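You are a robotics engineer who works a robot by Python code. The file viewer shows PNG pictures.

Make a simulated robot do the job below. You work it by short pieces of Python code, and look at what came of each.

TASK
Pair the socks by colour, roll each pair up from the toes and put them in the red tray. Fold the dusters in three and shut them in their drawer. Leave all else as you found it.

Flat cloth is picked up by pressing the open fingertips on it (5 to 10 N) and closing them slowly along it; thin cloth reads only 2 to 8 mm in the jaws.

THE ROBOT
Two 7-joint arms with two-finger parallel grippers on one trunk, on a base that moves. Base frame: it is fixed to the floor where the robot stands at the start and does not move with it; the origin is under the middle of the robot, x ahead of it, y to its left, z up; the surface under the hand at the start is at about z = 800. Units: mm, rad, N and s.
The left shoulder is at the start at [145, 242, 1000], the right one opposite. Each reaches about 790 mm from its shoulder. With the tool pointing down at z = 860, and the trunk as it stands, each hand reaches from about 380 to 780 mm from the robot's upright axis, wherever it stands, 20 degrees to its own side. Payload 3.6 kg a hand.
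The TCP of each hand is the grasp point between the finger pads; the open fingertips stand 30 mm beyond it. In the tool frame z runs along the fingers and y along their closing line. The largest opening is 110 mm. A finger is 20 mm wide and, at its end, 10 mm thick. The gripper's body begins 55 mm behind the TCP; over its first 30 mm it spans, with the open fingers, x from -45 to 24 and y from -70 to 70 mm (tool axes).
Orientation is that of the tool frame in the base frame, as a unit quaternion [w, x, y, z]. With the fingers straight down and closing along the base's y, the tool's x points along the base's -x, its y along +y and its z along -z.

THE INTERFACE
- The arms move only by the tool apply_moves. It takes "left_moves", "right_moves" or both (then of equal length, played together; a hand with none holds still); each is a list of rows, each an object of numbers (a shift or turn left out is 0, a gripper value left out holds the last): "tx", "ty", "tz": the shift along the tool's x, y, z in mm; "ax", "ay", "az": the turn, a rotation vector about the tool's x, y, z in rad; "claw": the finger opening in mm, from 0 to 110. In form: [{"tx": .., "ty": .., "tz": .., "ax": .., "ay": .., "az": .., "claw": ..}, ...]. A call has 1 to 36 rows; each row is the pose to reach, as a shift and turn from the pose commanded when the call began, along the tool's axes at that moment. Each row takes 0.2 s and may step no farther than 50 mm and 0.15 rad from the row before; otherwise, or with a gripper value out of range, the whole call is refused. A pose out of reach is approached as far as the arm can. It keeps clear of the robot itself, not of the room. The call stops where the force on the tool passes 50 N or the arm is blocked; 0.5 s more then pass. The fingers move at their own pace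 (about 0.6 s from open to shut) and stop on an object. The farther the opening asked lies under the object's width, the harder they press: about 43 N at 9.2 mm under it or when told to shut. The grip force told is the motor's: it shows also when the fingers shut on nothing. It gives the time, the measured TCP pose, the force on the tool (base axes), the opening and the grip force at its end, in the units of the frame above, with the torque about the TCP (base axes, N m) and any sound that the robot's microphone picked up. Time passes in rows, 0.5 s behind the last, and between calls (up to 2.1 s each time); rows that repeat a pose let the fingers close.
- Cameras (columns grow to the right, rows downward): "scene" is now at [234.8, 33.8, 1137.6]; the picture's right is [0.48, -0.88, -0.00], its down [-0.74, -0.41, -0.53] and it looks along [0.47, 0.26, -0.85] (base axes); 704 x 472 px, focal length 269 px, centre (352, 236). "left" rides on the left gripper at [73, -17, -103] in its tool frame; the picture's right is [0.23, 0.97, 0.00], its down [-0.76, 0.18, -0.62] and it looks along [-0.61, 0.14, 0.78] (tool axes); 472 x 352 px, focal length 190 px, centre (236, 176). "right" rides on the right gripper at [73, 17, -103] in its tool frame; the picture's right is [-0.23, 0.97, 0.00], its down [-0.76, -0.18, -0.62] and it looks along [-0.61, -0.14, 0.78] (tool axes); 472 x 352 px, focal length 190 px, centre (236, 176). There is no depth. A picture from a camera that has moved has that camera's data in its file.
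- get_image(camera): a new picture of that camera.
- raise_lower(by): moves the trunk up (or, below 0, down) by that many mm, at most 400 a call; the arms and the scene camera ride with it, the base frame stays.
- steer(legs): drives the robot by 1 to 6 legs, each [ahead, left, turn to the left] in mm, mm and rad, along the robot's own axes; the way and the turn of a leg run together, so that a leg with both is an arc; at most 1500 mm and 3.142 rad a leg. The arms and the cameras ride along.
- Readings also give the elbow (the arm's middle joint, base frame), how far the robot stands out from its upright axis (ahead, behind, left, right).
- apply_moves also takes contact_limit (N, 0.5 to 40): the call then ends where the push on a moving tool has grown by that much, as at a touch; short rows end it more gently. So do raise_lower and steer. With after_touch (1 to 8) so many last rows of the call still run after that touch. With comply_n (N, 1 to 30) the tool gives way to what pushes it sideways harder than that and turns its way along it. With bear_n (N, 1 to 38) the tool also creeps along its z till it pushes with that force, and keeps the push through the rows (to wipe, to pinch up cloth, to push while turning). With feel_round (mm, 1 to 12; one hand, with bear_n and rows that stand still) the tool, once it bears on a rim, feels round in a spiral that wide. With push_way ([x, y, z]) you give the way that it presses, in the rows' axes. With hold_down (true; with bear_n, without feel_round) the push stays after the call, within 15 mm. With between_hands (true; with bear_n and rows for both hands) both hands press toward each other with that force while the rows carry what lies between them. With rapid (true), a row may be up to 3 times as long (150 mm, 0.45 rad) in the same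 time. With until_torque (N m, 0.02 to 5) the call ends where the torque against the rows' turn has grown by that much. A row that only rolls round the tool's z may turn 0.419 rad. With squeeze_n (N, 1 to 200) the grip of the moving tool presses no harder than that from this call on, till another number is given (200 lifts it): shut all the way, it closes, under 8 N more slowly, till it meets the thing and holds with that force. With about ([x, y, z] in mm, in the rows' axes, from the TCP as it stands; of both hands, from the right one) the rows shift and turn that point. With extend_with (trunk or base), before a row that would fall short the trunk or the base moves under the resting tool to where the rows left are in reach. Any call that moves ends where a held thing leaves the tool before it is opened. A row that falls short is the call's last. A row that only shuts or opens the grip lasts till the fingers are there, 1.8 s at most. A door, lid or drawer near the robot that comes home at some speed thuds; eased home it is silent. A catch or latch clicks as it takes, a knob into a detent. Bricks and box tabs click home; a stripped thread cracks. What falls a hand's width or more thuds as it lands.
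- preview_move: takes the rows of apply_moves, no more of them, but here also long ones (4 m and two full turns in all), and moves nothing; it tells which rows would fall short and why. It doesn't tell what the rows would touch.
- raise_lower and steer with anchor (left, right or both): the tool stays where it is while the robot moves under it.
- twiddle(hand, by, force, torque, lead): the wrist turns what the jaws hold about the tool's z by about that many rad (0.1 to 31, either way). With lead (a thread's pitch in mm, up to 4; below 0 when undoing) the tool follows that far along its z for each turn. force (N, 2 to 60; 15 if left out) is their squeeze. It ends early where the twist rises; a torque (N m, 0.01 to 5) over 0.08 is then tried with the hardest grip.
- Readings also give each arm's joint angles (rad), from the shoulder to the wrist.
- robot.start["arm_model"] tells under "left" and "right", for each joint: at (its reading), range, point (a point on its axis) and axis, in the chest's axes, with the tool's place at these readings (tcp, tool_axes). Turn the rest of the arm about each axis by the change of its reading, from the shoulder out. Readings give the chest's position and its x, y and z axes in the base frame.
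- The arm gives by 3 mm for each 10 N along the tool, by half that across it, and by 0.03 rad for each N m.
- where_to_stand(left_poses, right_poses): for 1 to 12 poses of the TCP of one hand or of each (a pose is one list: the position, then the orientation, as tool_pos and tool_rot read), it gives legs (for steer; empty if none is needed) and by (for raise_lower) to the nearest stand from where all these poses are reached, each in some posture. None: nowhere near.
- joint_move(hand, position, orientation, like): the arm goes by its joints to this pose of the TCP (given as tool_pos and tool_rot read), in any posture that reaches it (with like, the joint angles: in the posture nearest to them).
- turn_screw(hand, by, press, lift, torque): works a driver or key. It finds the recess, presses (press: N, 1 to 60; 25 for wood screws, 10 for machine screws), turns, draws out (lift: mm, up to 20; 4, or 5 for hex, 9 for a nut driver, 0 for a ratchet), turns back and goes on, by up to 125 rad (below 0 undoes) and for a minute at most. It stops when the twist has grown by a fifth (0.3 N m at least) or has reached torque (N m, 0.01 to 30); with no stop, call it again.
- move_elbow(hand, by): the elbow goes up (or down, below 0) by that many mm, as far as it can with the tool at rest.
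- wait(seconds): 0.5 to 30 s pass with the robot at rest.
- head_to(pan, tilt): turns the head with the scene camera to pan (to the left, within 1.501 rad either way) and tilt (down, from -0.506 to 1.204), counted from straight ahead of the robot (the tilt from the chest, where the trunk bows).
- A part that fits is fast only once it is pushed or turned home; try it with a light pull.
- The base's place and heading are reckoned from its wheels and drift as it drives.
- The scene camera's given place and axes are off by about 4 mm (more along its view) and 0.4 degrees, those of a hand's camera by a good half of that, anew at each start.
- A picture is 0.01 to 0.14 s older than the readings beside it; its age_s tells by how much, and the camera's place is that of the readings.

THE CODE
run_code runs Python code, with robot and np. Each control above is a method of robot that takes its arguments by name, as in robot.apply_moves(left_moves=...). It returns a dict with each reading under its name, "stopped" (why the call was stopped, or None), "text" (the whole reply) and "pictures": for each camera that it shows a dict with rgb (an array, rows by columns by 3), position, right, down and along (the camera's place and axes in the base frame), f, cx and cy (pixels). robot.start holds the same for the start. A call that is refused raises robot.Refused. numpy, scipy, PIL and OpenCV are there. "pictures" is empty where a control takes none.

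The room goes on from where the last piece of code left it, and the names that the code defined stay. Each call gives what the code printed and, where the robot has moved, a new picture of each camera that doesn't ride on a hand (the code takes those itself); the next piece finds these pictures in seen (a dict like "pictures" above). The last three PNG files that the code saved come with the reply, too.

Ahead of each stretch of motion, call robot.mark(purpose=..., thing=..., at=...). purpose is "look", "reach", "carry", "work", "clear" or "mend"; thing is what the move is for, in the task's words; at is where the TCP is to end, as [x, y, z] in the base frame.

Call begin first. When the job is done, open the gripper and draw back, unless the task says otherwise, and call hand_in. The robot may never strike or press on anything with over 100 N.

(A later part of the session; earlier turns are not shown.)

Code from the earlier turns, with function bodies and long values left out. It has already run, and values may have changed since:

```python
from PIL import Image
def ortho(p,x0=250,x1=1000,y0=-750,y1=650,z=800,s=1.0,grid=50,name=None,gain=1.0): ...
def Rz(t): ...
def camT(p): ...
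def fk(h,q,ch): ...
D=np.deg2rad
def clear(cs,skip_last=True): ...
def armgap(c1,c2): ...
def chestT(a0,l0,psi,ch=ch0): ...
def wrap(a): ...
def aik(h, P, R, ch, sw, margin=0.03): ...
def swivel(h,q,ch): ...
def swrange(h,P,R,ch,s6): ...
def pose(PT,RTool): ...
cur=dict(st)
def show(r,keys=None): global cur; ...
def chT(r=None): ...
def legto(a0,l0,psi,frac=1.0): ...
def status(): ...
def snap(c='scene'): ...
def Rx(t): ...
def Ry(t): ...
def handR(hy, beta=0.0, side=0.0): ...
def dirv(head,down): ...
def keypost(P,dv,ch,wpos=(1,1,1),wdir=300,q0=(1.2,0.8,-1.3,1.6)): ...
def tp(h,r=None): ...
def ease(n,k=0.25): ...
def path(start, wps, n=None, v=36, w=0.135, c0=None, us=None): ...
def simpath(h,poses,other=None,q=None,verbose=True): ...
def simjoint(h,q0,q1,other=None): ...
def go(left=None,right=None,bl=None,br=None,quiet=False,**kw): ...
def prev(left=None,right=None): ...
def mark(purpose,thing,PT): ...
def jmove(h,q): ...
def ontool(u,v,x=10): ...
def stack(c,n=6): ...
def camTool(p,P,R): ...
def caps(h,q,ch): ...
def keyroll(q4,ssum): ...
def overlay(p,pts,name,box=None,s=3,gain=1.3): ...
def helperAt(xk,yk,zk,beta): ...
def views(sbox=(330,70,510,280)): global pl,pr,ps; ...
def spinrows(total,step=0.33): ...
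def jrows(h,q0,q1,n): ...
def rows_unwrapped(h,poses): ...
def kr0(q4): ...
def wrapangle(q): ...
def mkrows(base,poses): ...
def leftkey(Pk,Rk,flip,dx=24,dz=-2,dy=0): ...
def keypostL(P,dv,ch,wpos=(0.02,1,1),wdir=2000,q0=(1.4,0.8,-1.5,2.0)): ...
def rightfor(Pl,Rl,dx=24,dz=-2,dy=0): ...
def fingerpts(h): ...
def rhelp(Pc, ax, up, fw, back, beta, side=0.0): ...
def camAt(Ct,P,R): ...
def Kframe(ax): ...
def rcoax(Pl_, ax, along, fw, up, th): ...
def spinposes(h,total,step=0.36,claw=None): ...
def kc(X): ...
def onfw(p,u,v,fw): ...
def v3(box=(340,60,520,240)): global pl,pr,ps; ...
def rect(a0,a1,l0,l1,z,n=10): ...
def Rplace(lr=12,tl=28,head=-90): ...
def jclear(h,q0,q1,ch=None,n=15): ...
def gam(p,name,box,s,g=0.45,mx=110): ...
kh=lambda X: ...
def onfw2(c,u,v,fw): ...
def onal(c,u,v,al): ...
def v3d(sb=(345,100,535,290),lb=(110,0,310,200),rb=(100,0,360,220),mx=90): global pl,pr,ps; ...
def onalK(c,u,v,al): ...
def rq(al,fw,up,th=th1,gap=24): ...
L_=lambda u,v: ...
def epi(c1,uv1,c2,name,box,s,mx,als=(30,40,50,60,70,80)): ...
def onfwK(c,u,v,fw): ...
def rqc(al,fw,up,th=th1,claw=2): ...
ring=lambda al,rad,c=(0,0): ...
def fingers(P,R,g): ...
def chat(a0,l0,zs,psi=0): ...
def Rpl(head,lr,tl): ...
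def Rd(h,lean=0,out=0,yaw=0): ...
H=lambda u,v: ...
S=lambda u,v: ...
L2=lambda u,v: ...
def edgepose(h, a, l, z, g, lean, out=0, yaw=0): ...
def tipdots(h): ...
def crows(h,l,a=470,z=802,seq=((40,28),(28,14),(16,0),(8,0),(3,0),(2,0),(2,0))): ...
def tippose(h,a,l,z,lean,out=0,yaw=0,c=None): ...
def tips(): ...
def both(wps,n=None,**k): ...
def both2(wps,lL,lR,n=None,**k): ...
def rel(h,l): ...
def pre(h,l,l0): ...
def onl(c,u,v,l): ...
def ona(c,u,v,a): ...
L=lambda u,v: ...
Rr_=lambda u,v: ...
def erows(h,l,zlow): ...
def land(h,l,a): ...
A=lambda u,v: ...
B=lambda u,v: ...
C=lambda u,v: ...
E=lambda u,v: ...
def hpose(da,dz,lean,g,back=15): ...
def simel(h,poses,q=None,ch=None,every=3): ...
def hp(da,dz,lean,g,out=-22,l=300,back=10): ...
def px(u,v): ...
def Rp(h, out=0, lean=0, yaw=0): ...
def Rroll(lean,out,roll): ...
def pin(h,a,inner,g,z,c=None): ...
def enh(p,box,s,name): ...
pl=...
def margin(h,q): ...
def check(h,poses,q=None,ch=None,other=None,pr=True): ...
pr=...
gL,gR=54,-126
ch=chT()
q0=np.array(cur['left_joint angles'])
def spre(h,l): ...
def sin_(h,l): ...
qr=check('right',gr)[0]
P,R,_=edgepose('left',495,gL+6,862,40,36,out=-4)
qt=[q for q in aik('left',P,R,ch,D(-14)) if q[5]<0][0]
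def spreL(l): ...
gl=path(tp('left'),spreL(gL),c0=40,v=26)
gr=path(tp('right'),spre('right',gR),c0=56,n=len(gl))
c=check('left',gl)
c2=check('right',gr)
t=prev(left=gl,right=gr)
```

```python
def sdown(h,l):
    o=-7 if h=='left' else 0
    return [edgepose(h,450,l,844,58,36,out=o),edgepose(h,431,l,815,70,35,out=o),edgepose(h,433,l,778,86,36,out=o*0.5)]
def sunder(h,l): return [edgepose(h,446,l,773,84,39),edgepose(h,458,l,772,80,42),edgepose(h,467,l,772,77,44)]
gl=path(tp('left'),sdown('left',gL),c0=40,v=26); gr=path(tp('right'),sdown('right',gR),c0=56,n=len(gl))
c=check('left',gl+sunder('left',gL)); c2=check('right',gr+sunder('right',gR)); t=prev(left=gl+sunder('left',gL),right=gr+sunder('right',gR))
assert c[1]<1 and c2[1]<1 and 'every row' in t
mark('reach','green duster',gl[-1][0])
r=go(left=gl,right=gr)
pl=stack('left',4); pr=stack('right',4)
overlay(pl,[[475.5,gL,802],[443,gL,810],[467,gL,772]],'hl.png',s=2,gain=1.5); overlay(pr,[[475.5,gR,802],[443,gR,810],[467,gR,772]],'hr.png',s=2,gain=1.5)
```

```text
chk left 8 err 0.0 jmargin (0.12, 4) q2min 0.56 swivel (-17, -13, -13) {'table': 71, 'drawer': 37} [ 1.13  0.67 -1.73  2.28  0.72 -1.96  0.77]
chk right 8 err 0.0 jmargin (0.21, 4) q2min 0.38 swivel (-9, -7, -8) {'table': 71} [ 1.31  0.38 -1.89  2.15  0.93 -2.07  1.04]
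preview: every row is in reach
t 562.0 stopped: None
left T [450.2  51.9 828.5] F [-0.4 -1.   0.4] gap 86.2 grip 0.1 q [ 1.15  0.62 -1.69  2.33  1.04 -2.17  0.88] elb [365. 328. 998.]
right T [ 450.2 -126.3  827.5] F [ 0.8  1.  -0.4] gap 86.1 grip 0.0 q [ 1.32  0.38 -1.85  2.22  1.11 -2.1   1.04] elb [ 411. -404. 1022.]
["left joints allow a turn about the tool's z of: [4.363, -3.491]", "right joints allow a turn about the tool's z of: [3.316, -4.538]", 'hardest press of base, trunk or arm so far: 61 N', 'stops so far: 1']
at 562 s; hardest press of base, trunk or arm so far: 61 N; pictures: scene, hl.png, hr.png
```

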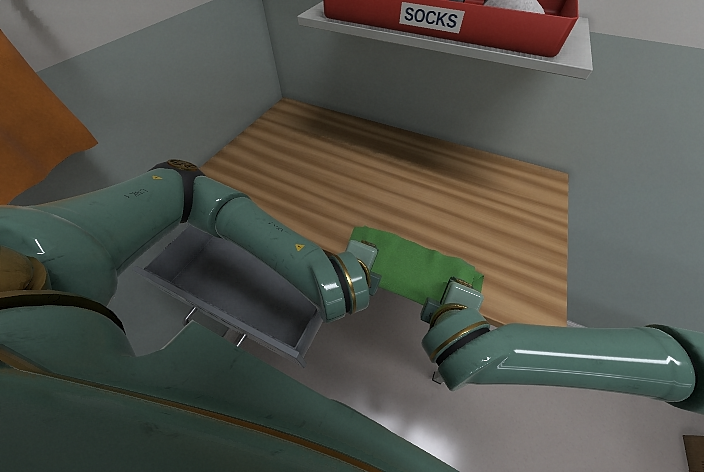

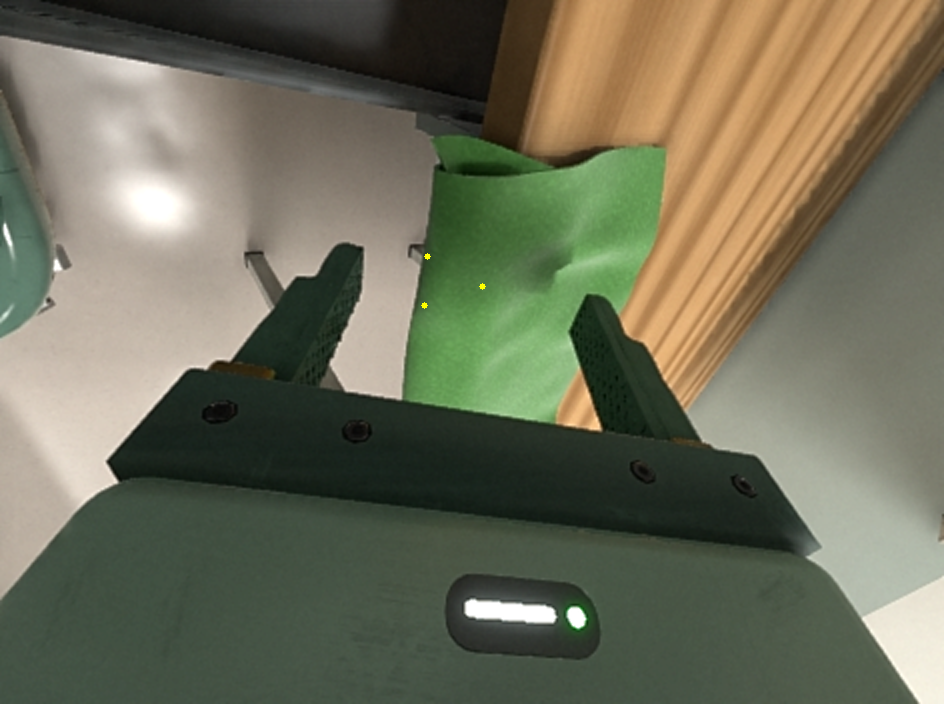

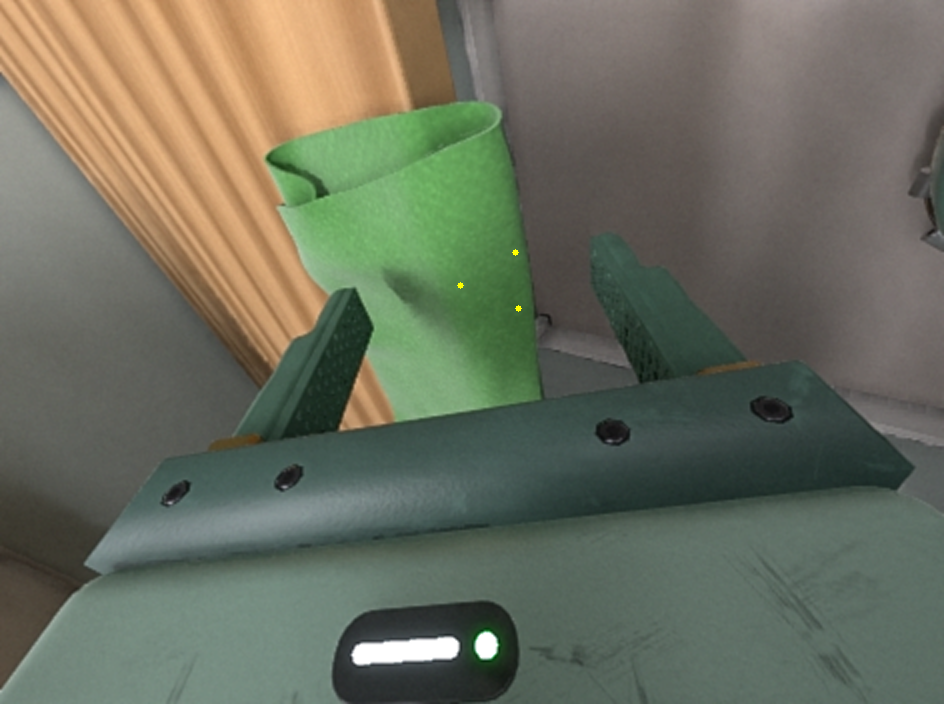

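```python
def srise(h,l): return [edgepose(h,469,l,z,g,44)[:2]+(c,) for z,g,c in [(781,68,62),(792,56,48),(801,44,36),(806,34,22),(807,22,8),(807,12,0),(807,6,0),(807,6,0)]]
gl=sunder('left',gL)+srise('left',gL); gr=sunder('right',gR)+srise('right',gR)
c=check('left',gl); c2=check('right',gr); t=prev(left=gl,right=gr)
assert c[1]<1 and c2[1]<1 and 'every row' in t
mark('reach','green duster',gl[-1][0])
r=go(left=gl,right=gr,squeeze_n=20)
pl=stack('left',4); pr=stack('right',4)
overlay(pl,[],'hl.png',s=2,gain=1.5); overlay(pr,[],'hr.png',s=2,gain=1.5)
```

```text
chk left 11 err 0.0 jmargin (0.15, 4) q2min 0.66 swivel (-15, -12, -15) {'table': 71, 'drawer': 37} [ 1.11  0.67 -1.74  2.37  0.76 -2.08  0.85]
chk right 11 err 0.0 jmargin (0.28, 4) q2min 0.37 swivel (-11, -7, -11) {'table': 71} [ 1.28  0.37 -1.88  2.23  1.   -2.22  1.13]
preview: every row is in reach
t 564.6 stopped: None
left T [450.2  54.  830. ] F [ 0.  -1.1  0.4] gap 37.3 grip 0.0 q [ 1.09  0.67 -1.73  2.37  0.75 -2.08  0.84] elb [348. 341. 990.]
right T [ 450.5 -125.8  830.7] F [ 1.3  0.9 -0.7] gap 37.0 grip 0.4 q [ 1.26  0.36 -1.87  2.23  1.01 -2.24  1.13] elb [ 404. -399. 1005.]
["left joints allow a turn about the tool's z of: [4.538, -3.665]", "right joints allow a turn about the tool's z of: [3.491, -4.712]", 'hardest press of base, trunk or arm so far: 61 N', 'stops so far: 1']
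at 565 s; hardest press of base, trunk or arm so far: 61 N; pictures: scene, hl.png, hr.png
```

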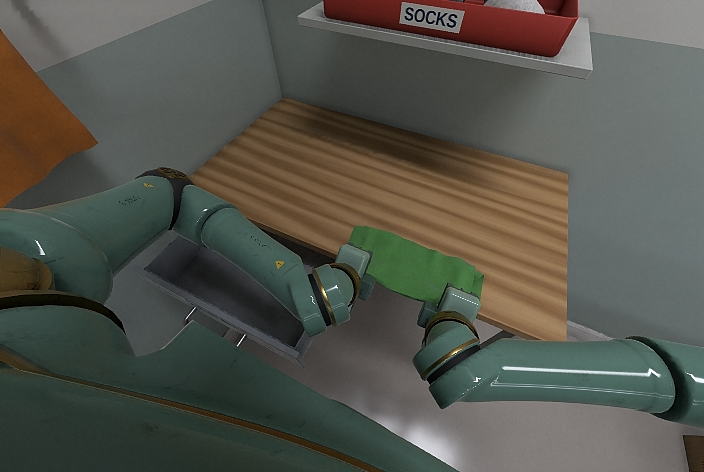

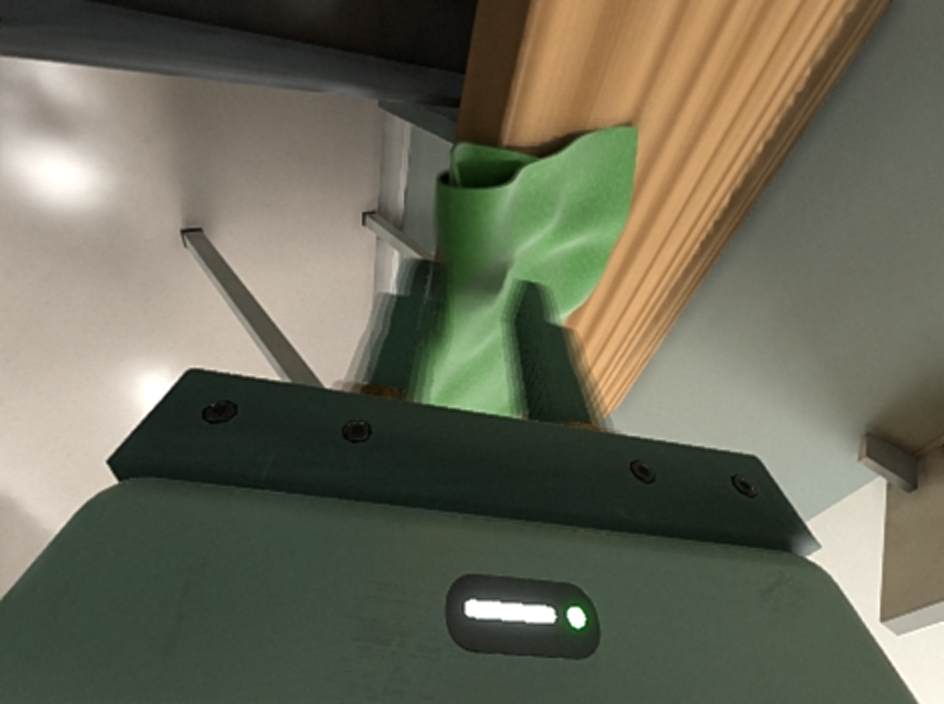

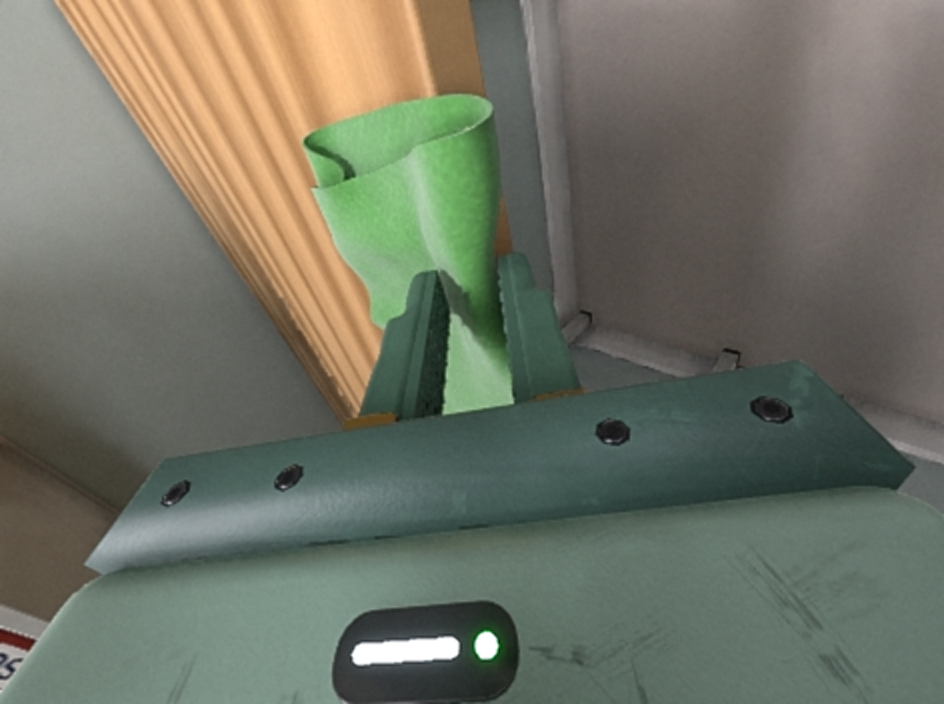

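```python
r=robot.wait(seconds=0.5); show(r)
pl=stack('left',4); pr=stack('right',4)
overlay(pl,[],'hl.png',box=(150,30,350,220),s=5,gain=1.6); overlay(pr,[],'hr.png',box=(120,30,320,220),s=5,gain=1.6)
```

```text
t 566.0 stopped: None
left T [450.3  54.2 830.1] F [-0.8 -0.9  0.4] gap 9.1 grip 1.4 q [ 1.09  0.67 -1.73  2.37  0.76 -2.08  0.83] elb [347. 341. 990.]
right T [ 451.  -125.4  830.8] F [ 1.4  0.9 -0.5] gap 8.2 grip 0.2 q [ 1.26  0.37 -1.87  2.23  1.   -2.24  1.13] elb [ 404. -399. 1005.]
['hardest press of base, trunk or arm so far: 61 N', 'stops so far: 1']
at 567 s; hardest press of base, trunk or arm so far: 61 N; pictures: scene, hl.png, hr.png
```

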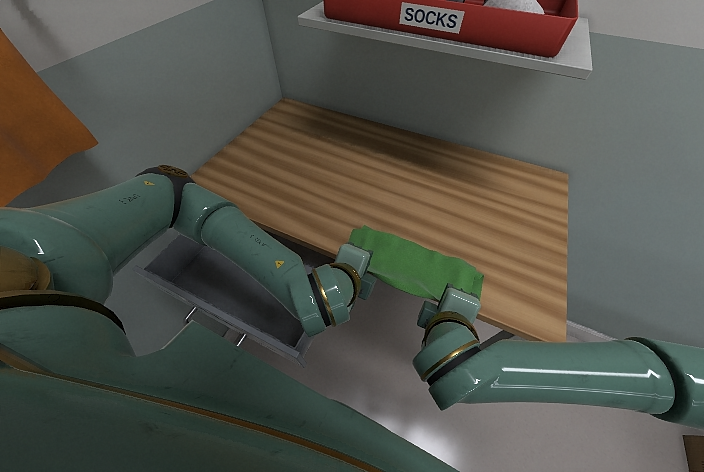

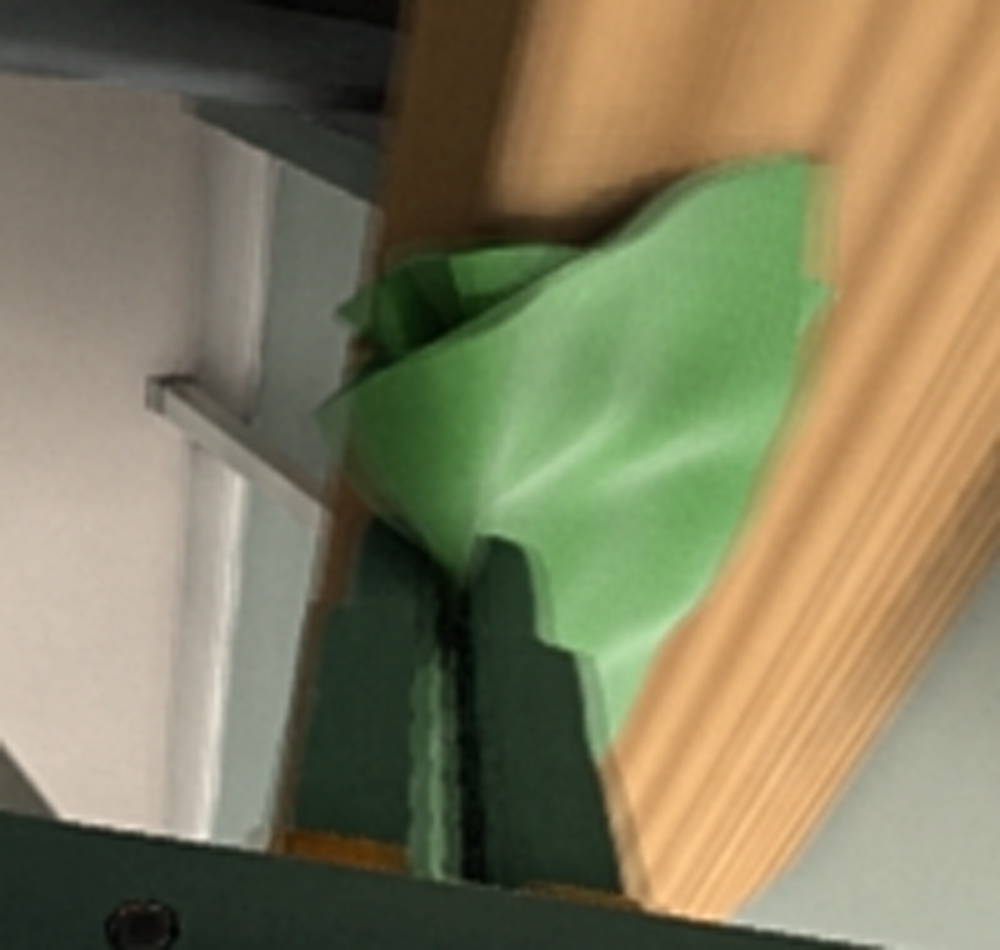

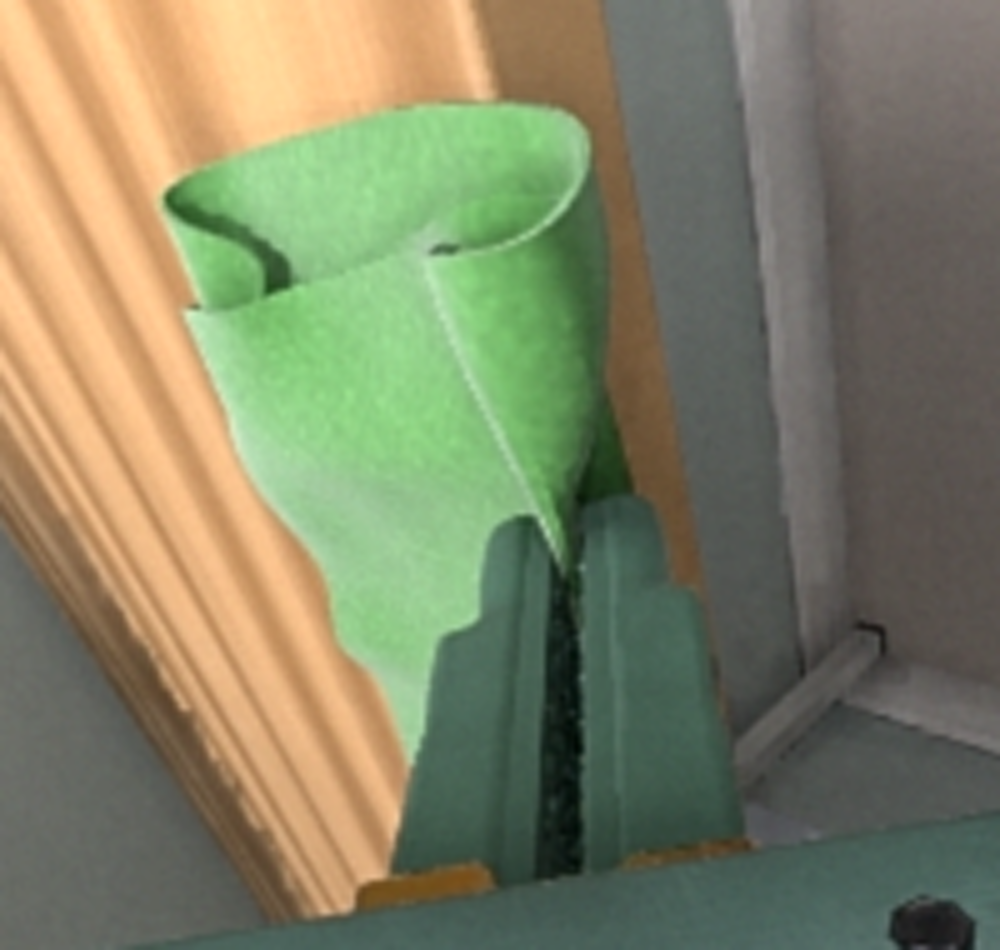

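```python
r=robot.get_image(camera='left'); print(r['text'][:600])
pl=stack('left',6); pr=stack('right',6); ps=stack('scene',6)
overlay(pl,[],'hl.png',box=(150,30,350,220),s=5,gain=1.6); overlay(pr,[],'hr.png',box=(120,30,320,220),s=5,gain=1.6)
overlay(ps,[],'s0.png',box=(320,200,520,350),s=6,gain=1.4)
t=robot.preview_move(left_moves=[{'tz':0}]); print(t['text'])
```

```text
taken
every row is in reach
at 567 s; hardest press of base, trunk or arm so far: 61 N; pictures: scene, hl.png, hr.png, s0.png
```

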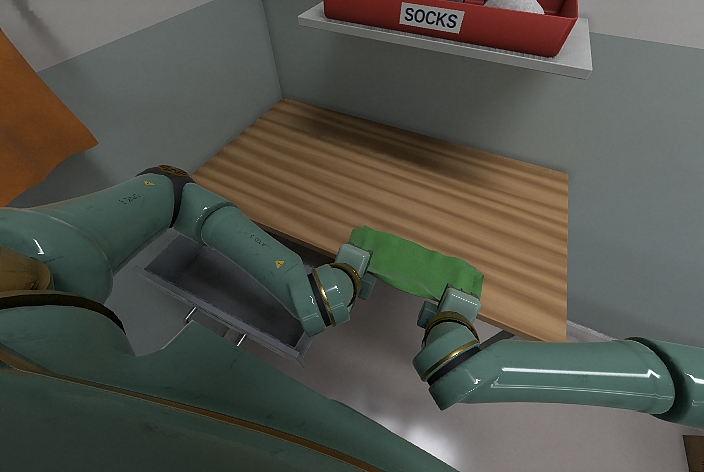

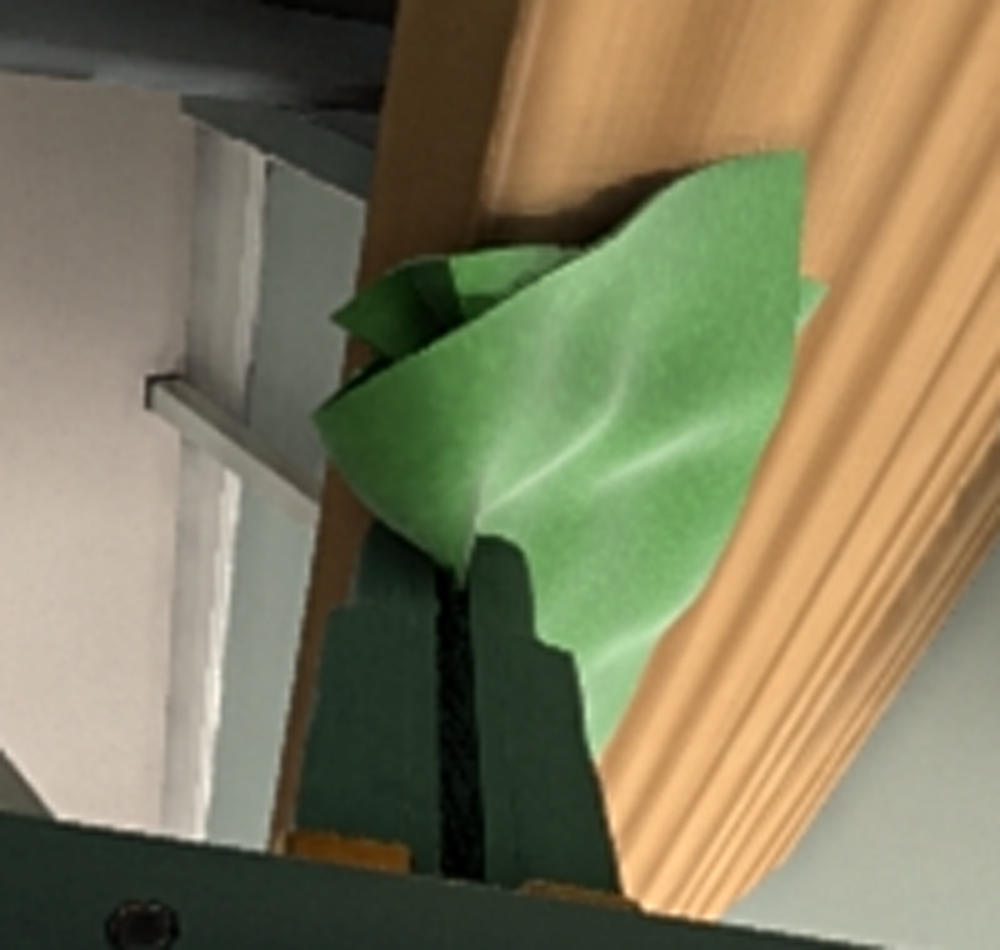

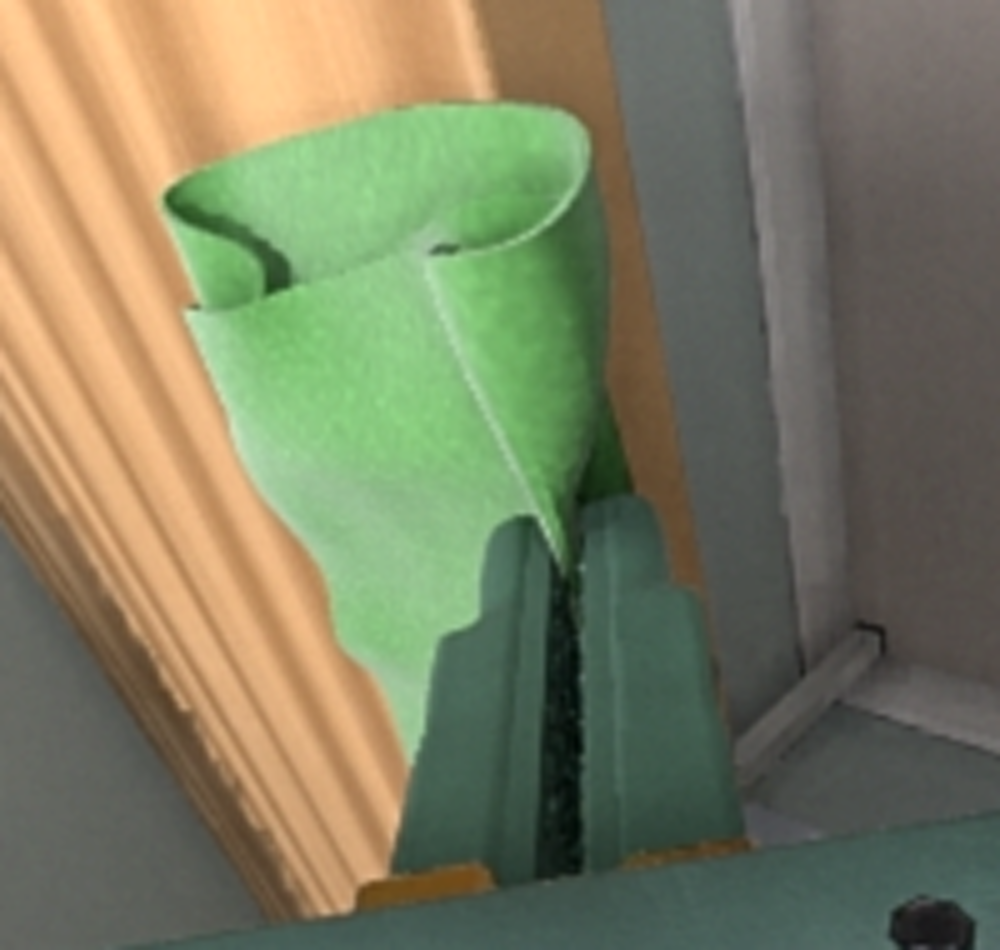

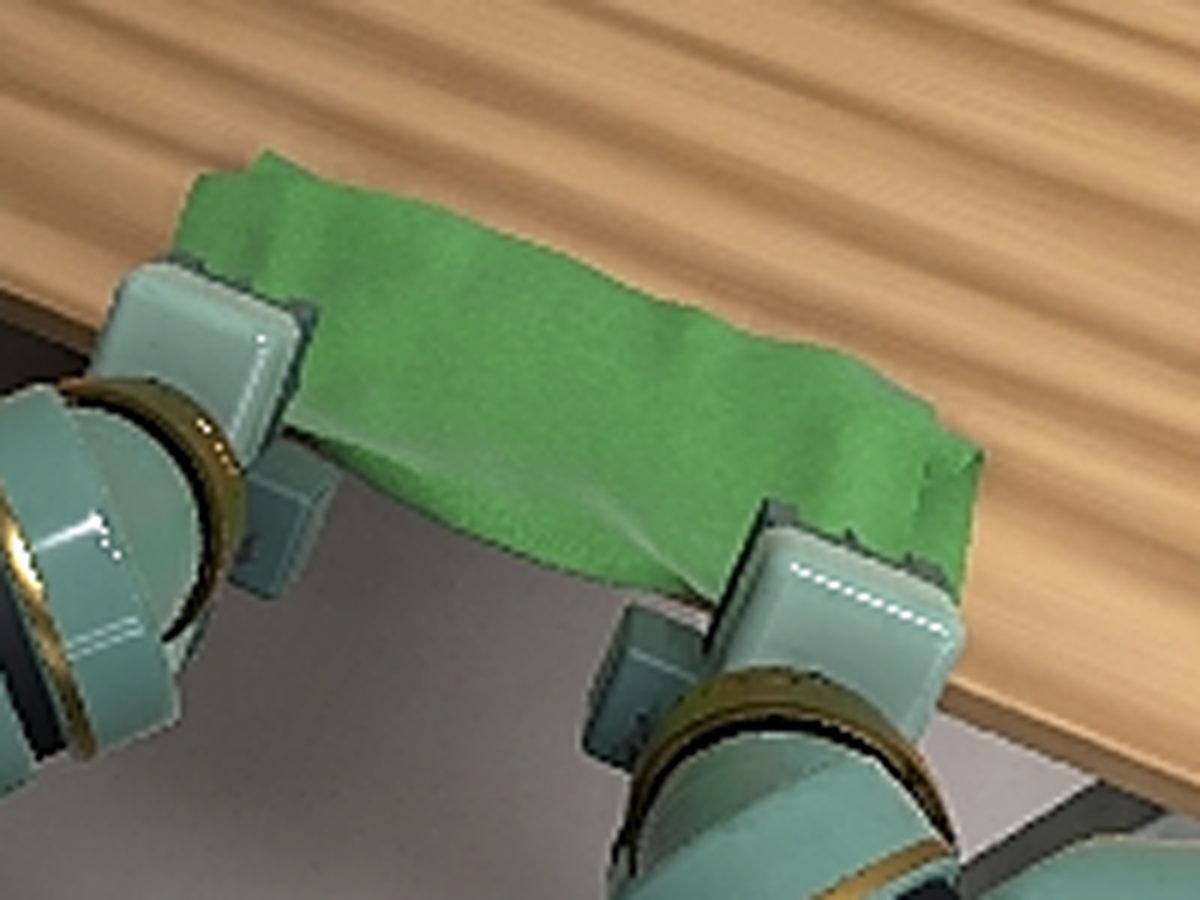

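```python
r=robot.wait(seconds=0.5); show(r)
a=ortho(camT(pl),430,600,0,140,812,5,20,gain=1.6); b=ortho(camT(pr),430,600,-200,-60,812,5,20,gain=1.6)
Image.fromarray(np.hstack([a,b])).save('o.png')
```

```text
t 567.2 stopped: None
left T [450.1  54.  832.6] F [ 0.6 -2.1  4.9] gap 3.5 grip 23.7 q [ 1.1   0.66 -1.74  2.37  0.77 -2.09  0.86] elb [350. 340. 991.]
right T [ 450.3 -124.8  830.9] F [0.7 1.9 1. ] gap 3.2 grip 23.0 q [ 1.26  0.37 -1.87  2.23  1.   -2.24  1.13] elb [ 403. -399. 1005.]
['hardest press of base, trunk or arm so far: 61 N', 'stops so far: 1']
at 567 s; hardest press of base, trunk or arm so far: 61 N; pictures: scene, o.png
```

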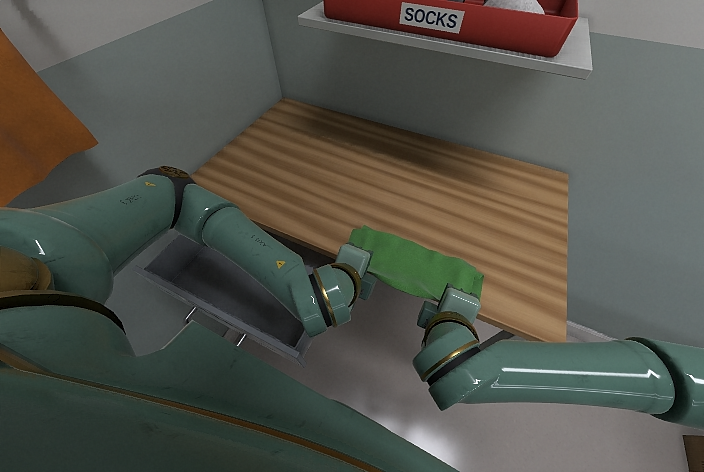

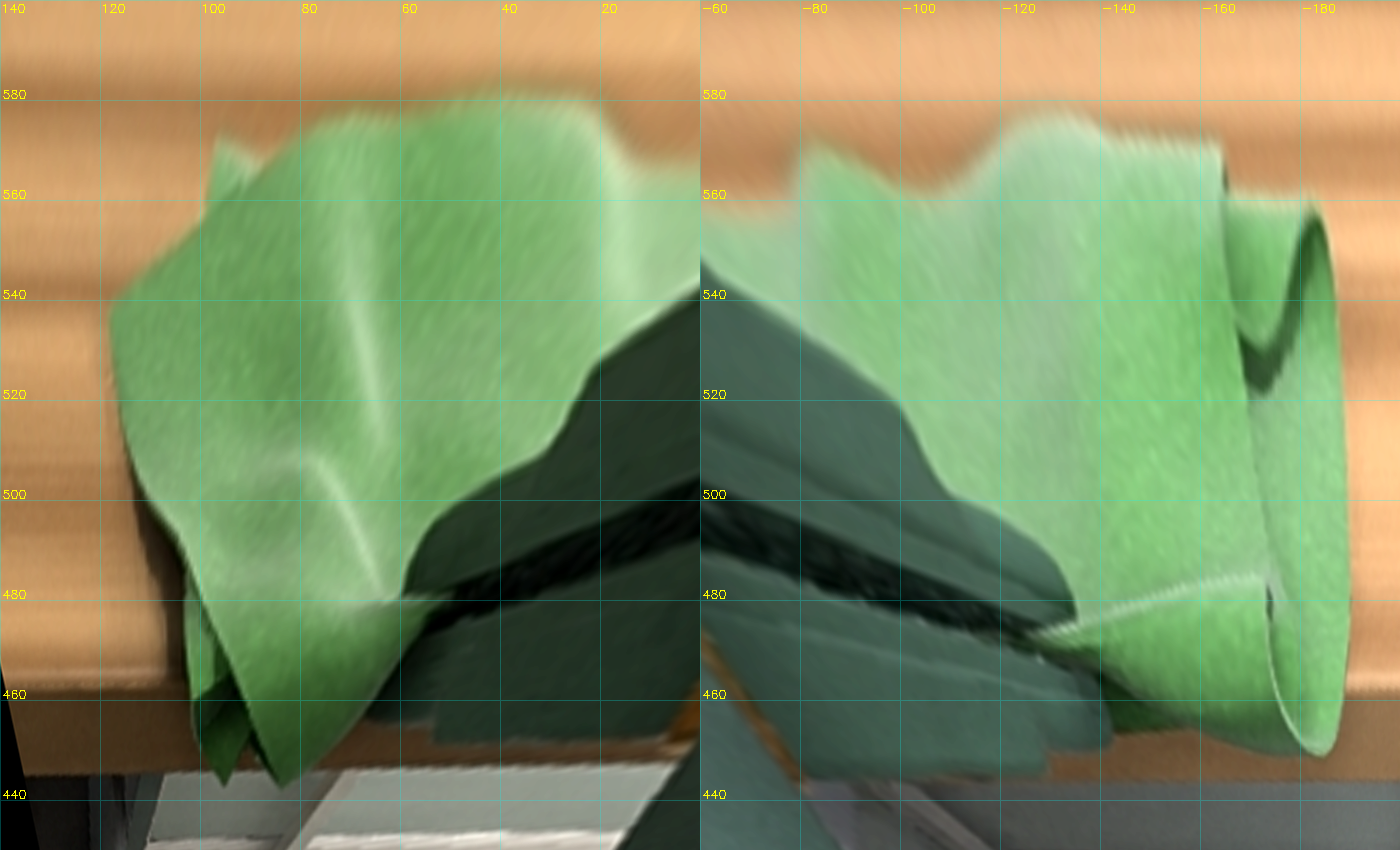

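```python
PL,RL=tp('left'); PR,RR=tp('right')
seq=[(-5,4,None),(-14,4,None),(-17,3,None),(-19,4,20),(-22,8,40),(-24,14,56)]
gl=[(PL+[a,0,z],RL,c) for a,z,c in seq]; gr=[(PR+[a,0,z],RR,c) for a,z,c in seq]
c=check('left',gl); c2=check('right',gr); t=prev(left=gl,right=gr)
```

```text
chk left 6 err 0.0 jmargin (0.05, 4) q2min 0.66 swivel (-20, -16, -20) {'drawer': 47} [ 1.05  0.66 -1.71  2.46  0.83 -2.25  0.93]
chk right 6 err 0.0 jmargin (0.21, 4) q2min 0.36 swivel (-17, -13, -17) {} [ 1.21  0.36 -1.84  2.31  1.1  -2.42  1.24]
preview: right hand would fall short: row 5, 6 (row 5: the arm would meet the robot's body; short by 7.0 mm and 0.0 rad; the last pose is in reach with the trunk moved by 50.0 mm; with extend_with the robot looks for a place from which the rows are in reach)
at 567 s; hardest press of base, trunk or arm so far: 61 N; pictures: scene
```

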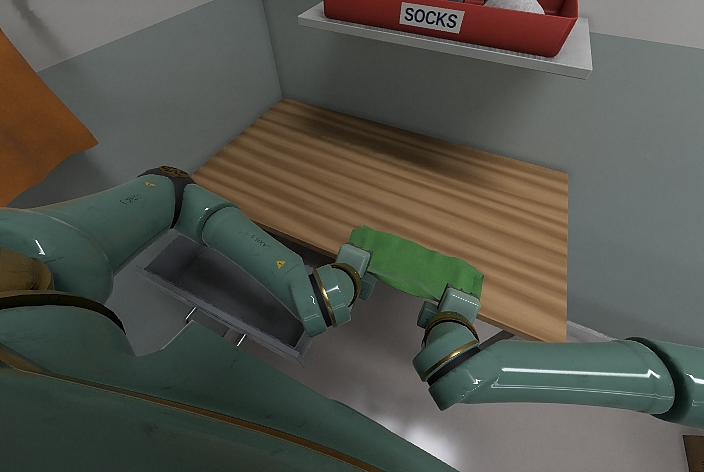

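```python
seq=[(-5,4,None),(-13,4,None),(-16,3,None),(-16,4,22),(-16,7,44),(-16,12,62)]
gl=[(PL+[a,0,z],RL,c) for a,z,c in seq]; gr=[(PR+[a,0,z],RR,c) for a,z,c in seq]
c=check('left',gl); c2=check('right',gr); t=prev(left=gl,right=gr)
assert c[1]<1 and c2[1]<1 and 'every row' in t
mark('mend','green duster',gl[-1][0])
r=go(left=gl,right=gr,squeeze_n=200)
pl=stack('left',4); pr=stack('right',4)
overlay(pl,[],'hl.png',box=(130,30,370,220),s=4,gain=1.6); overlay(pr,[],'hr.png',box=(100,30,340,220),s=4,gain=1.6)
```

```text
chk left 6 err 0.0 jmargin (0.08, 4) q2min 0.66 swivel (-18, -16, -18) {'drawer': 47} [ 1.08  0.66 -1.72  2.44  0.82 -2.2   0.9 ]
chk right 6 err 0.0 jmargin (0.23, 4) q2min 0.36 swivel (-15, -13, -15) {} [ 1.23  0.36 -1.85  2.29  1.07 -2.36  1.2 ]
preview: every row is in reach
t 570.8 stopped: None
left T [434.1  54.5 842.5] F [-0.4 -1.4  0. ] gap 61.8 grip 0.0 q [ 1.07  0.67 -1.72  2.44  0.81 -2.19  0.9 ] elb [344. 341. 985.]
right T [ 434.4 -125.3  842.6] F [ 1.4  1.1 -0.4] gap 61.6 grip 0.0 q [ 0.16  0.13 -0.9   2.29  0.15 -2.02 -0.16] elb [ 153. -330.  841.]
["left joints allow a turn about the tool's z of: [4.712, -3.665]", "right joints allow a turn about the tool's z of: [0.175, 0.0]", 'hardest press of base, trunk or arm so far: 61 N', 'stops so far: 1']
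at 572 s; hardest press of base, trunk or arm so far: 61 N; pictures: scene, hl.png, hr.png
```

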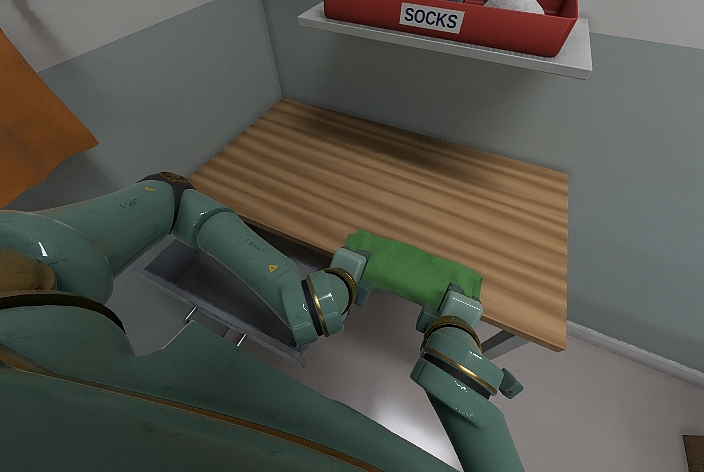

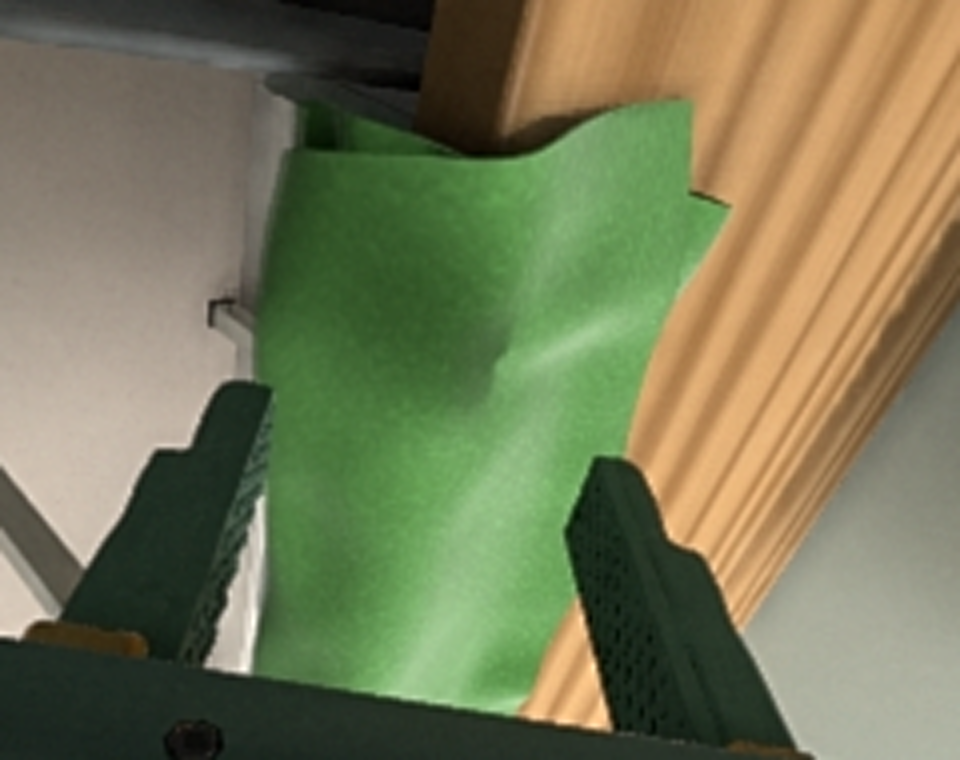

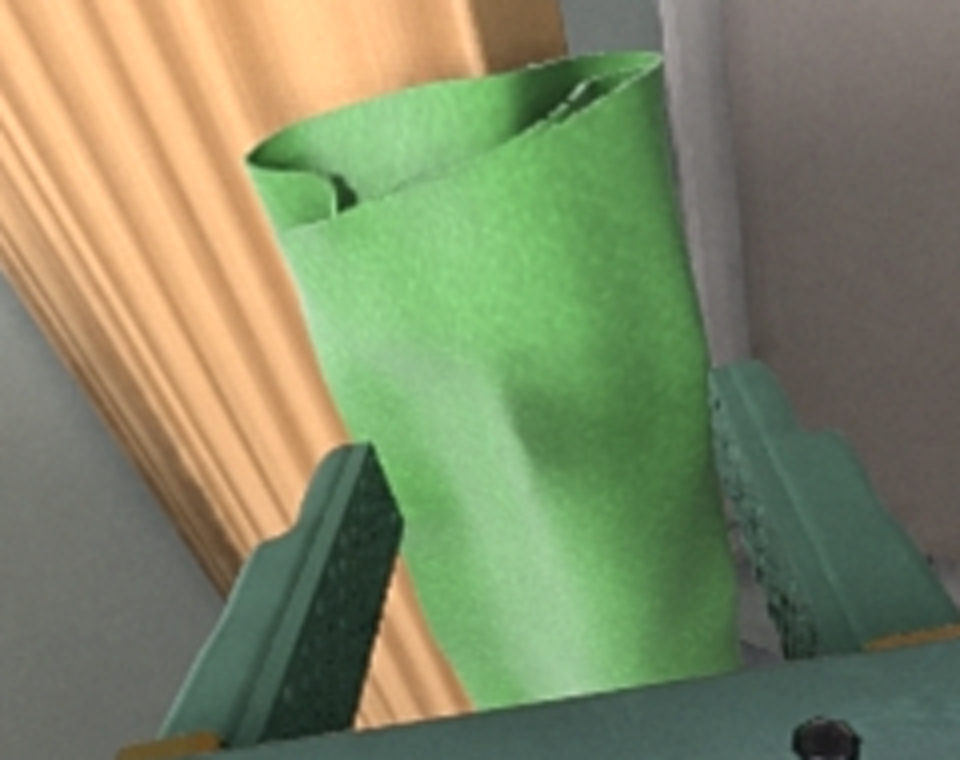

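```python
mark('mend','green duster',tp('left')[0]+[-110,0,0])
r=robot.steer(legs=[legto(-52,-70,0)]); show(r); status()
pl=stack('left',4); pr=stack('right',4); ps=stack('scene',4)
overlay(pl,[],'hl.png',s=2,gain=1.6); overlay(pr,[],'hr.png',s=2,gain=1.6)
ortho(camT(ps),400,620,-220,130,812,3.5,20,gain=1.3,name='o2.png');
```

```text
t 573.3 stopped: None
left T [322.4  55.9 842.1] F [-0.3 -1.   0.4] gap 61.8 grip 0.0 q [ 1.07  0.67 -1.72  2.44  0.81 -2.19  0.9 ] elb [230. 341. 985.]
right T [ 324.  -123.7  842.7] F [ 1.5  0.8 -0.1] gap 61.6 grip 0.0 q [ 0.16  0.13 -0.9   2.29  0.15 -2.03 -0.16] elb [  44. -330.  841.]
['hardest press of base, trunk or arm so far: 61 N', 'stops so far: 1']
left swivel -18 {'shelf': 449, 'tray': 464, 'brL': 572, 'brR': 568, 'wallL': 196, 'wallB': 643, 'table': 195, 'towel': 102, 'rail': 213, 'drawer': 51, 'handle': 201}
right swivel -86 {'shelf': 446, 'tray': 462, 'brL': 663, 'brR': 537, 'wallL': 663, 'wallB': 641, 'table': 193, 'towel': 574, 'rail': 614, 'drawer': 194, 'handle': 345}
gap 59 base [-53. -75.   0.] 0.008
at 573 s; hardest press of base, trunk or arm so far: 61 N; pictures: scene, hl.png, hr.png, o2.png
```

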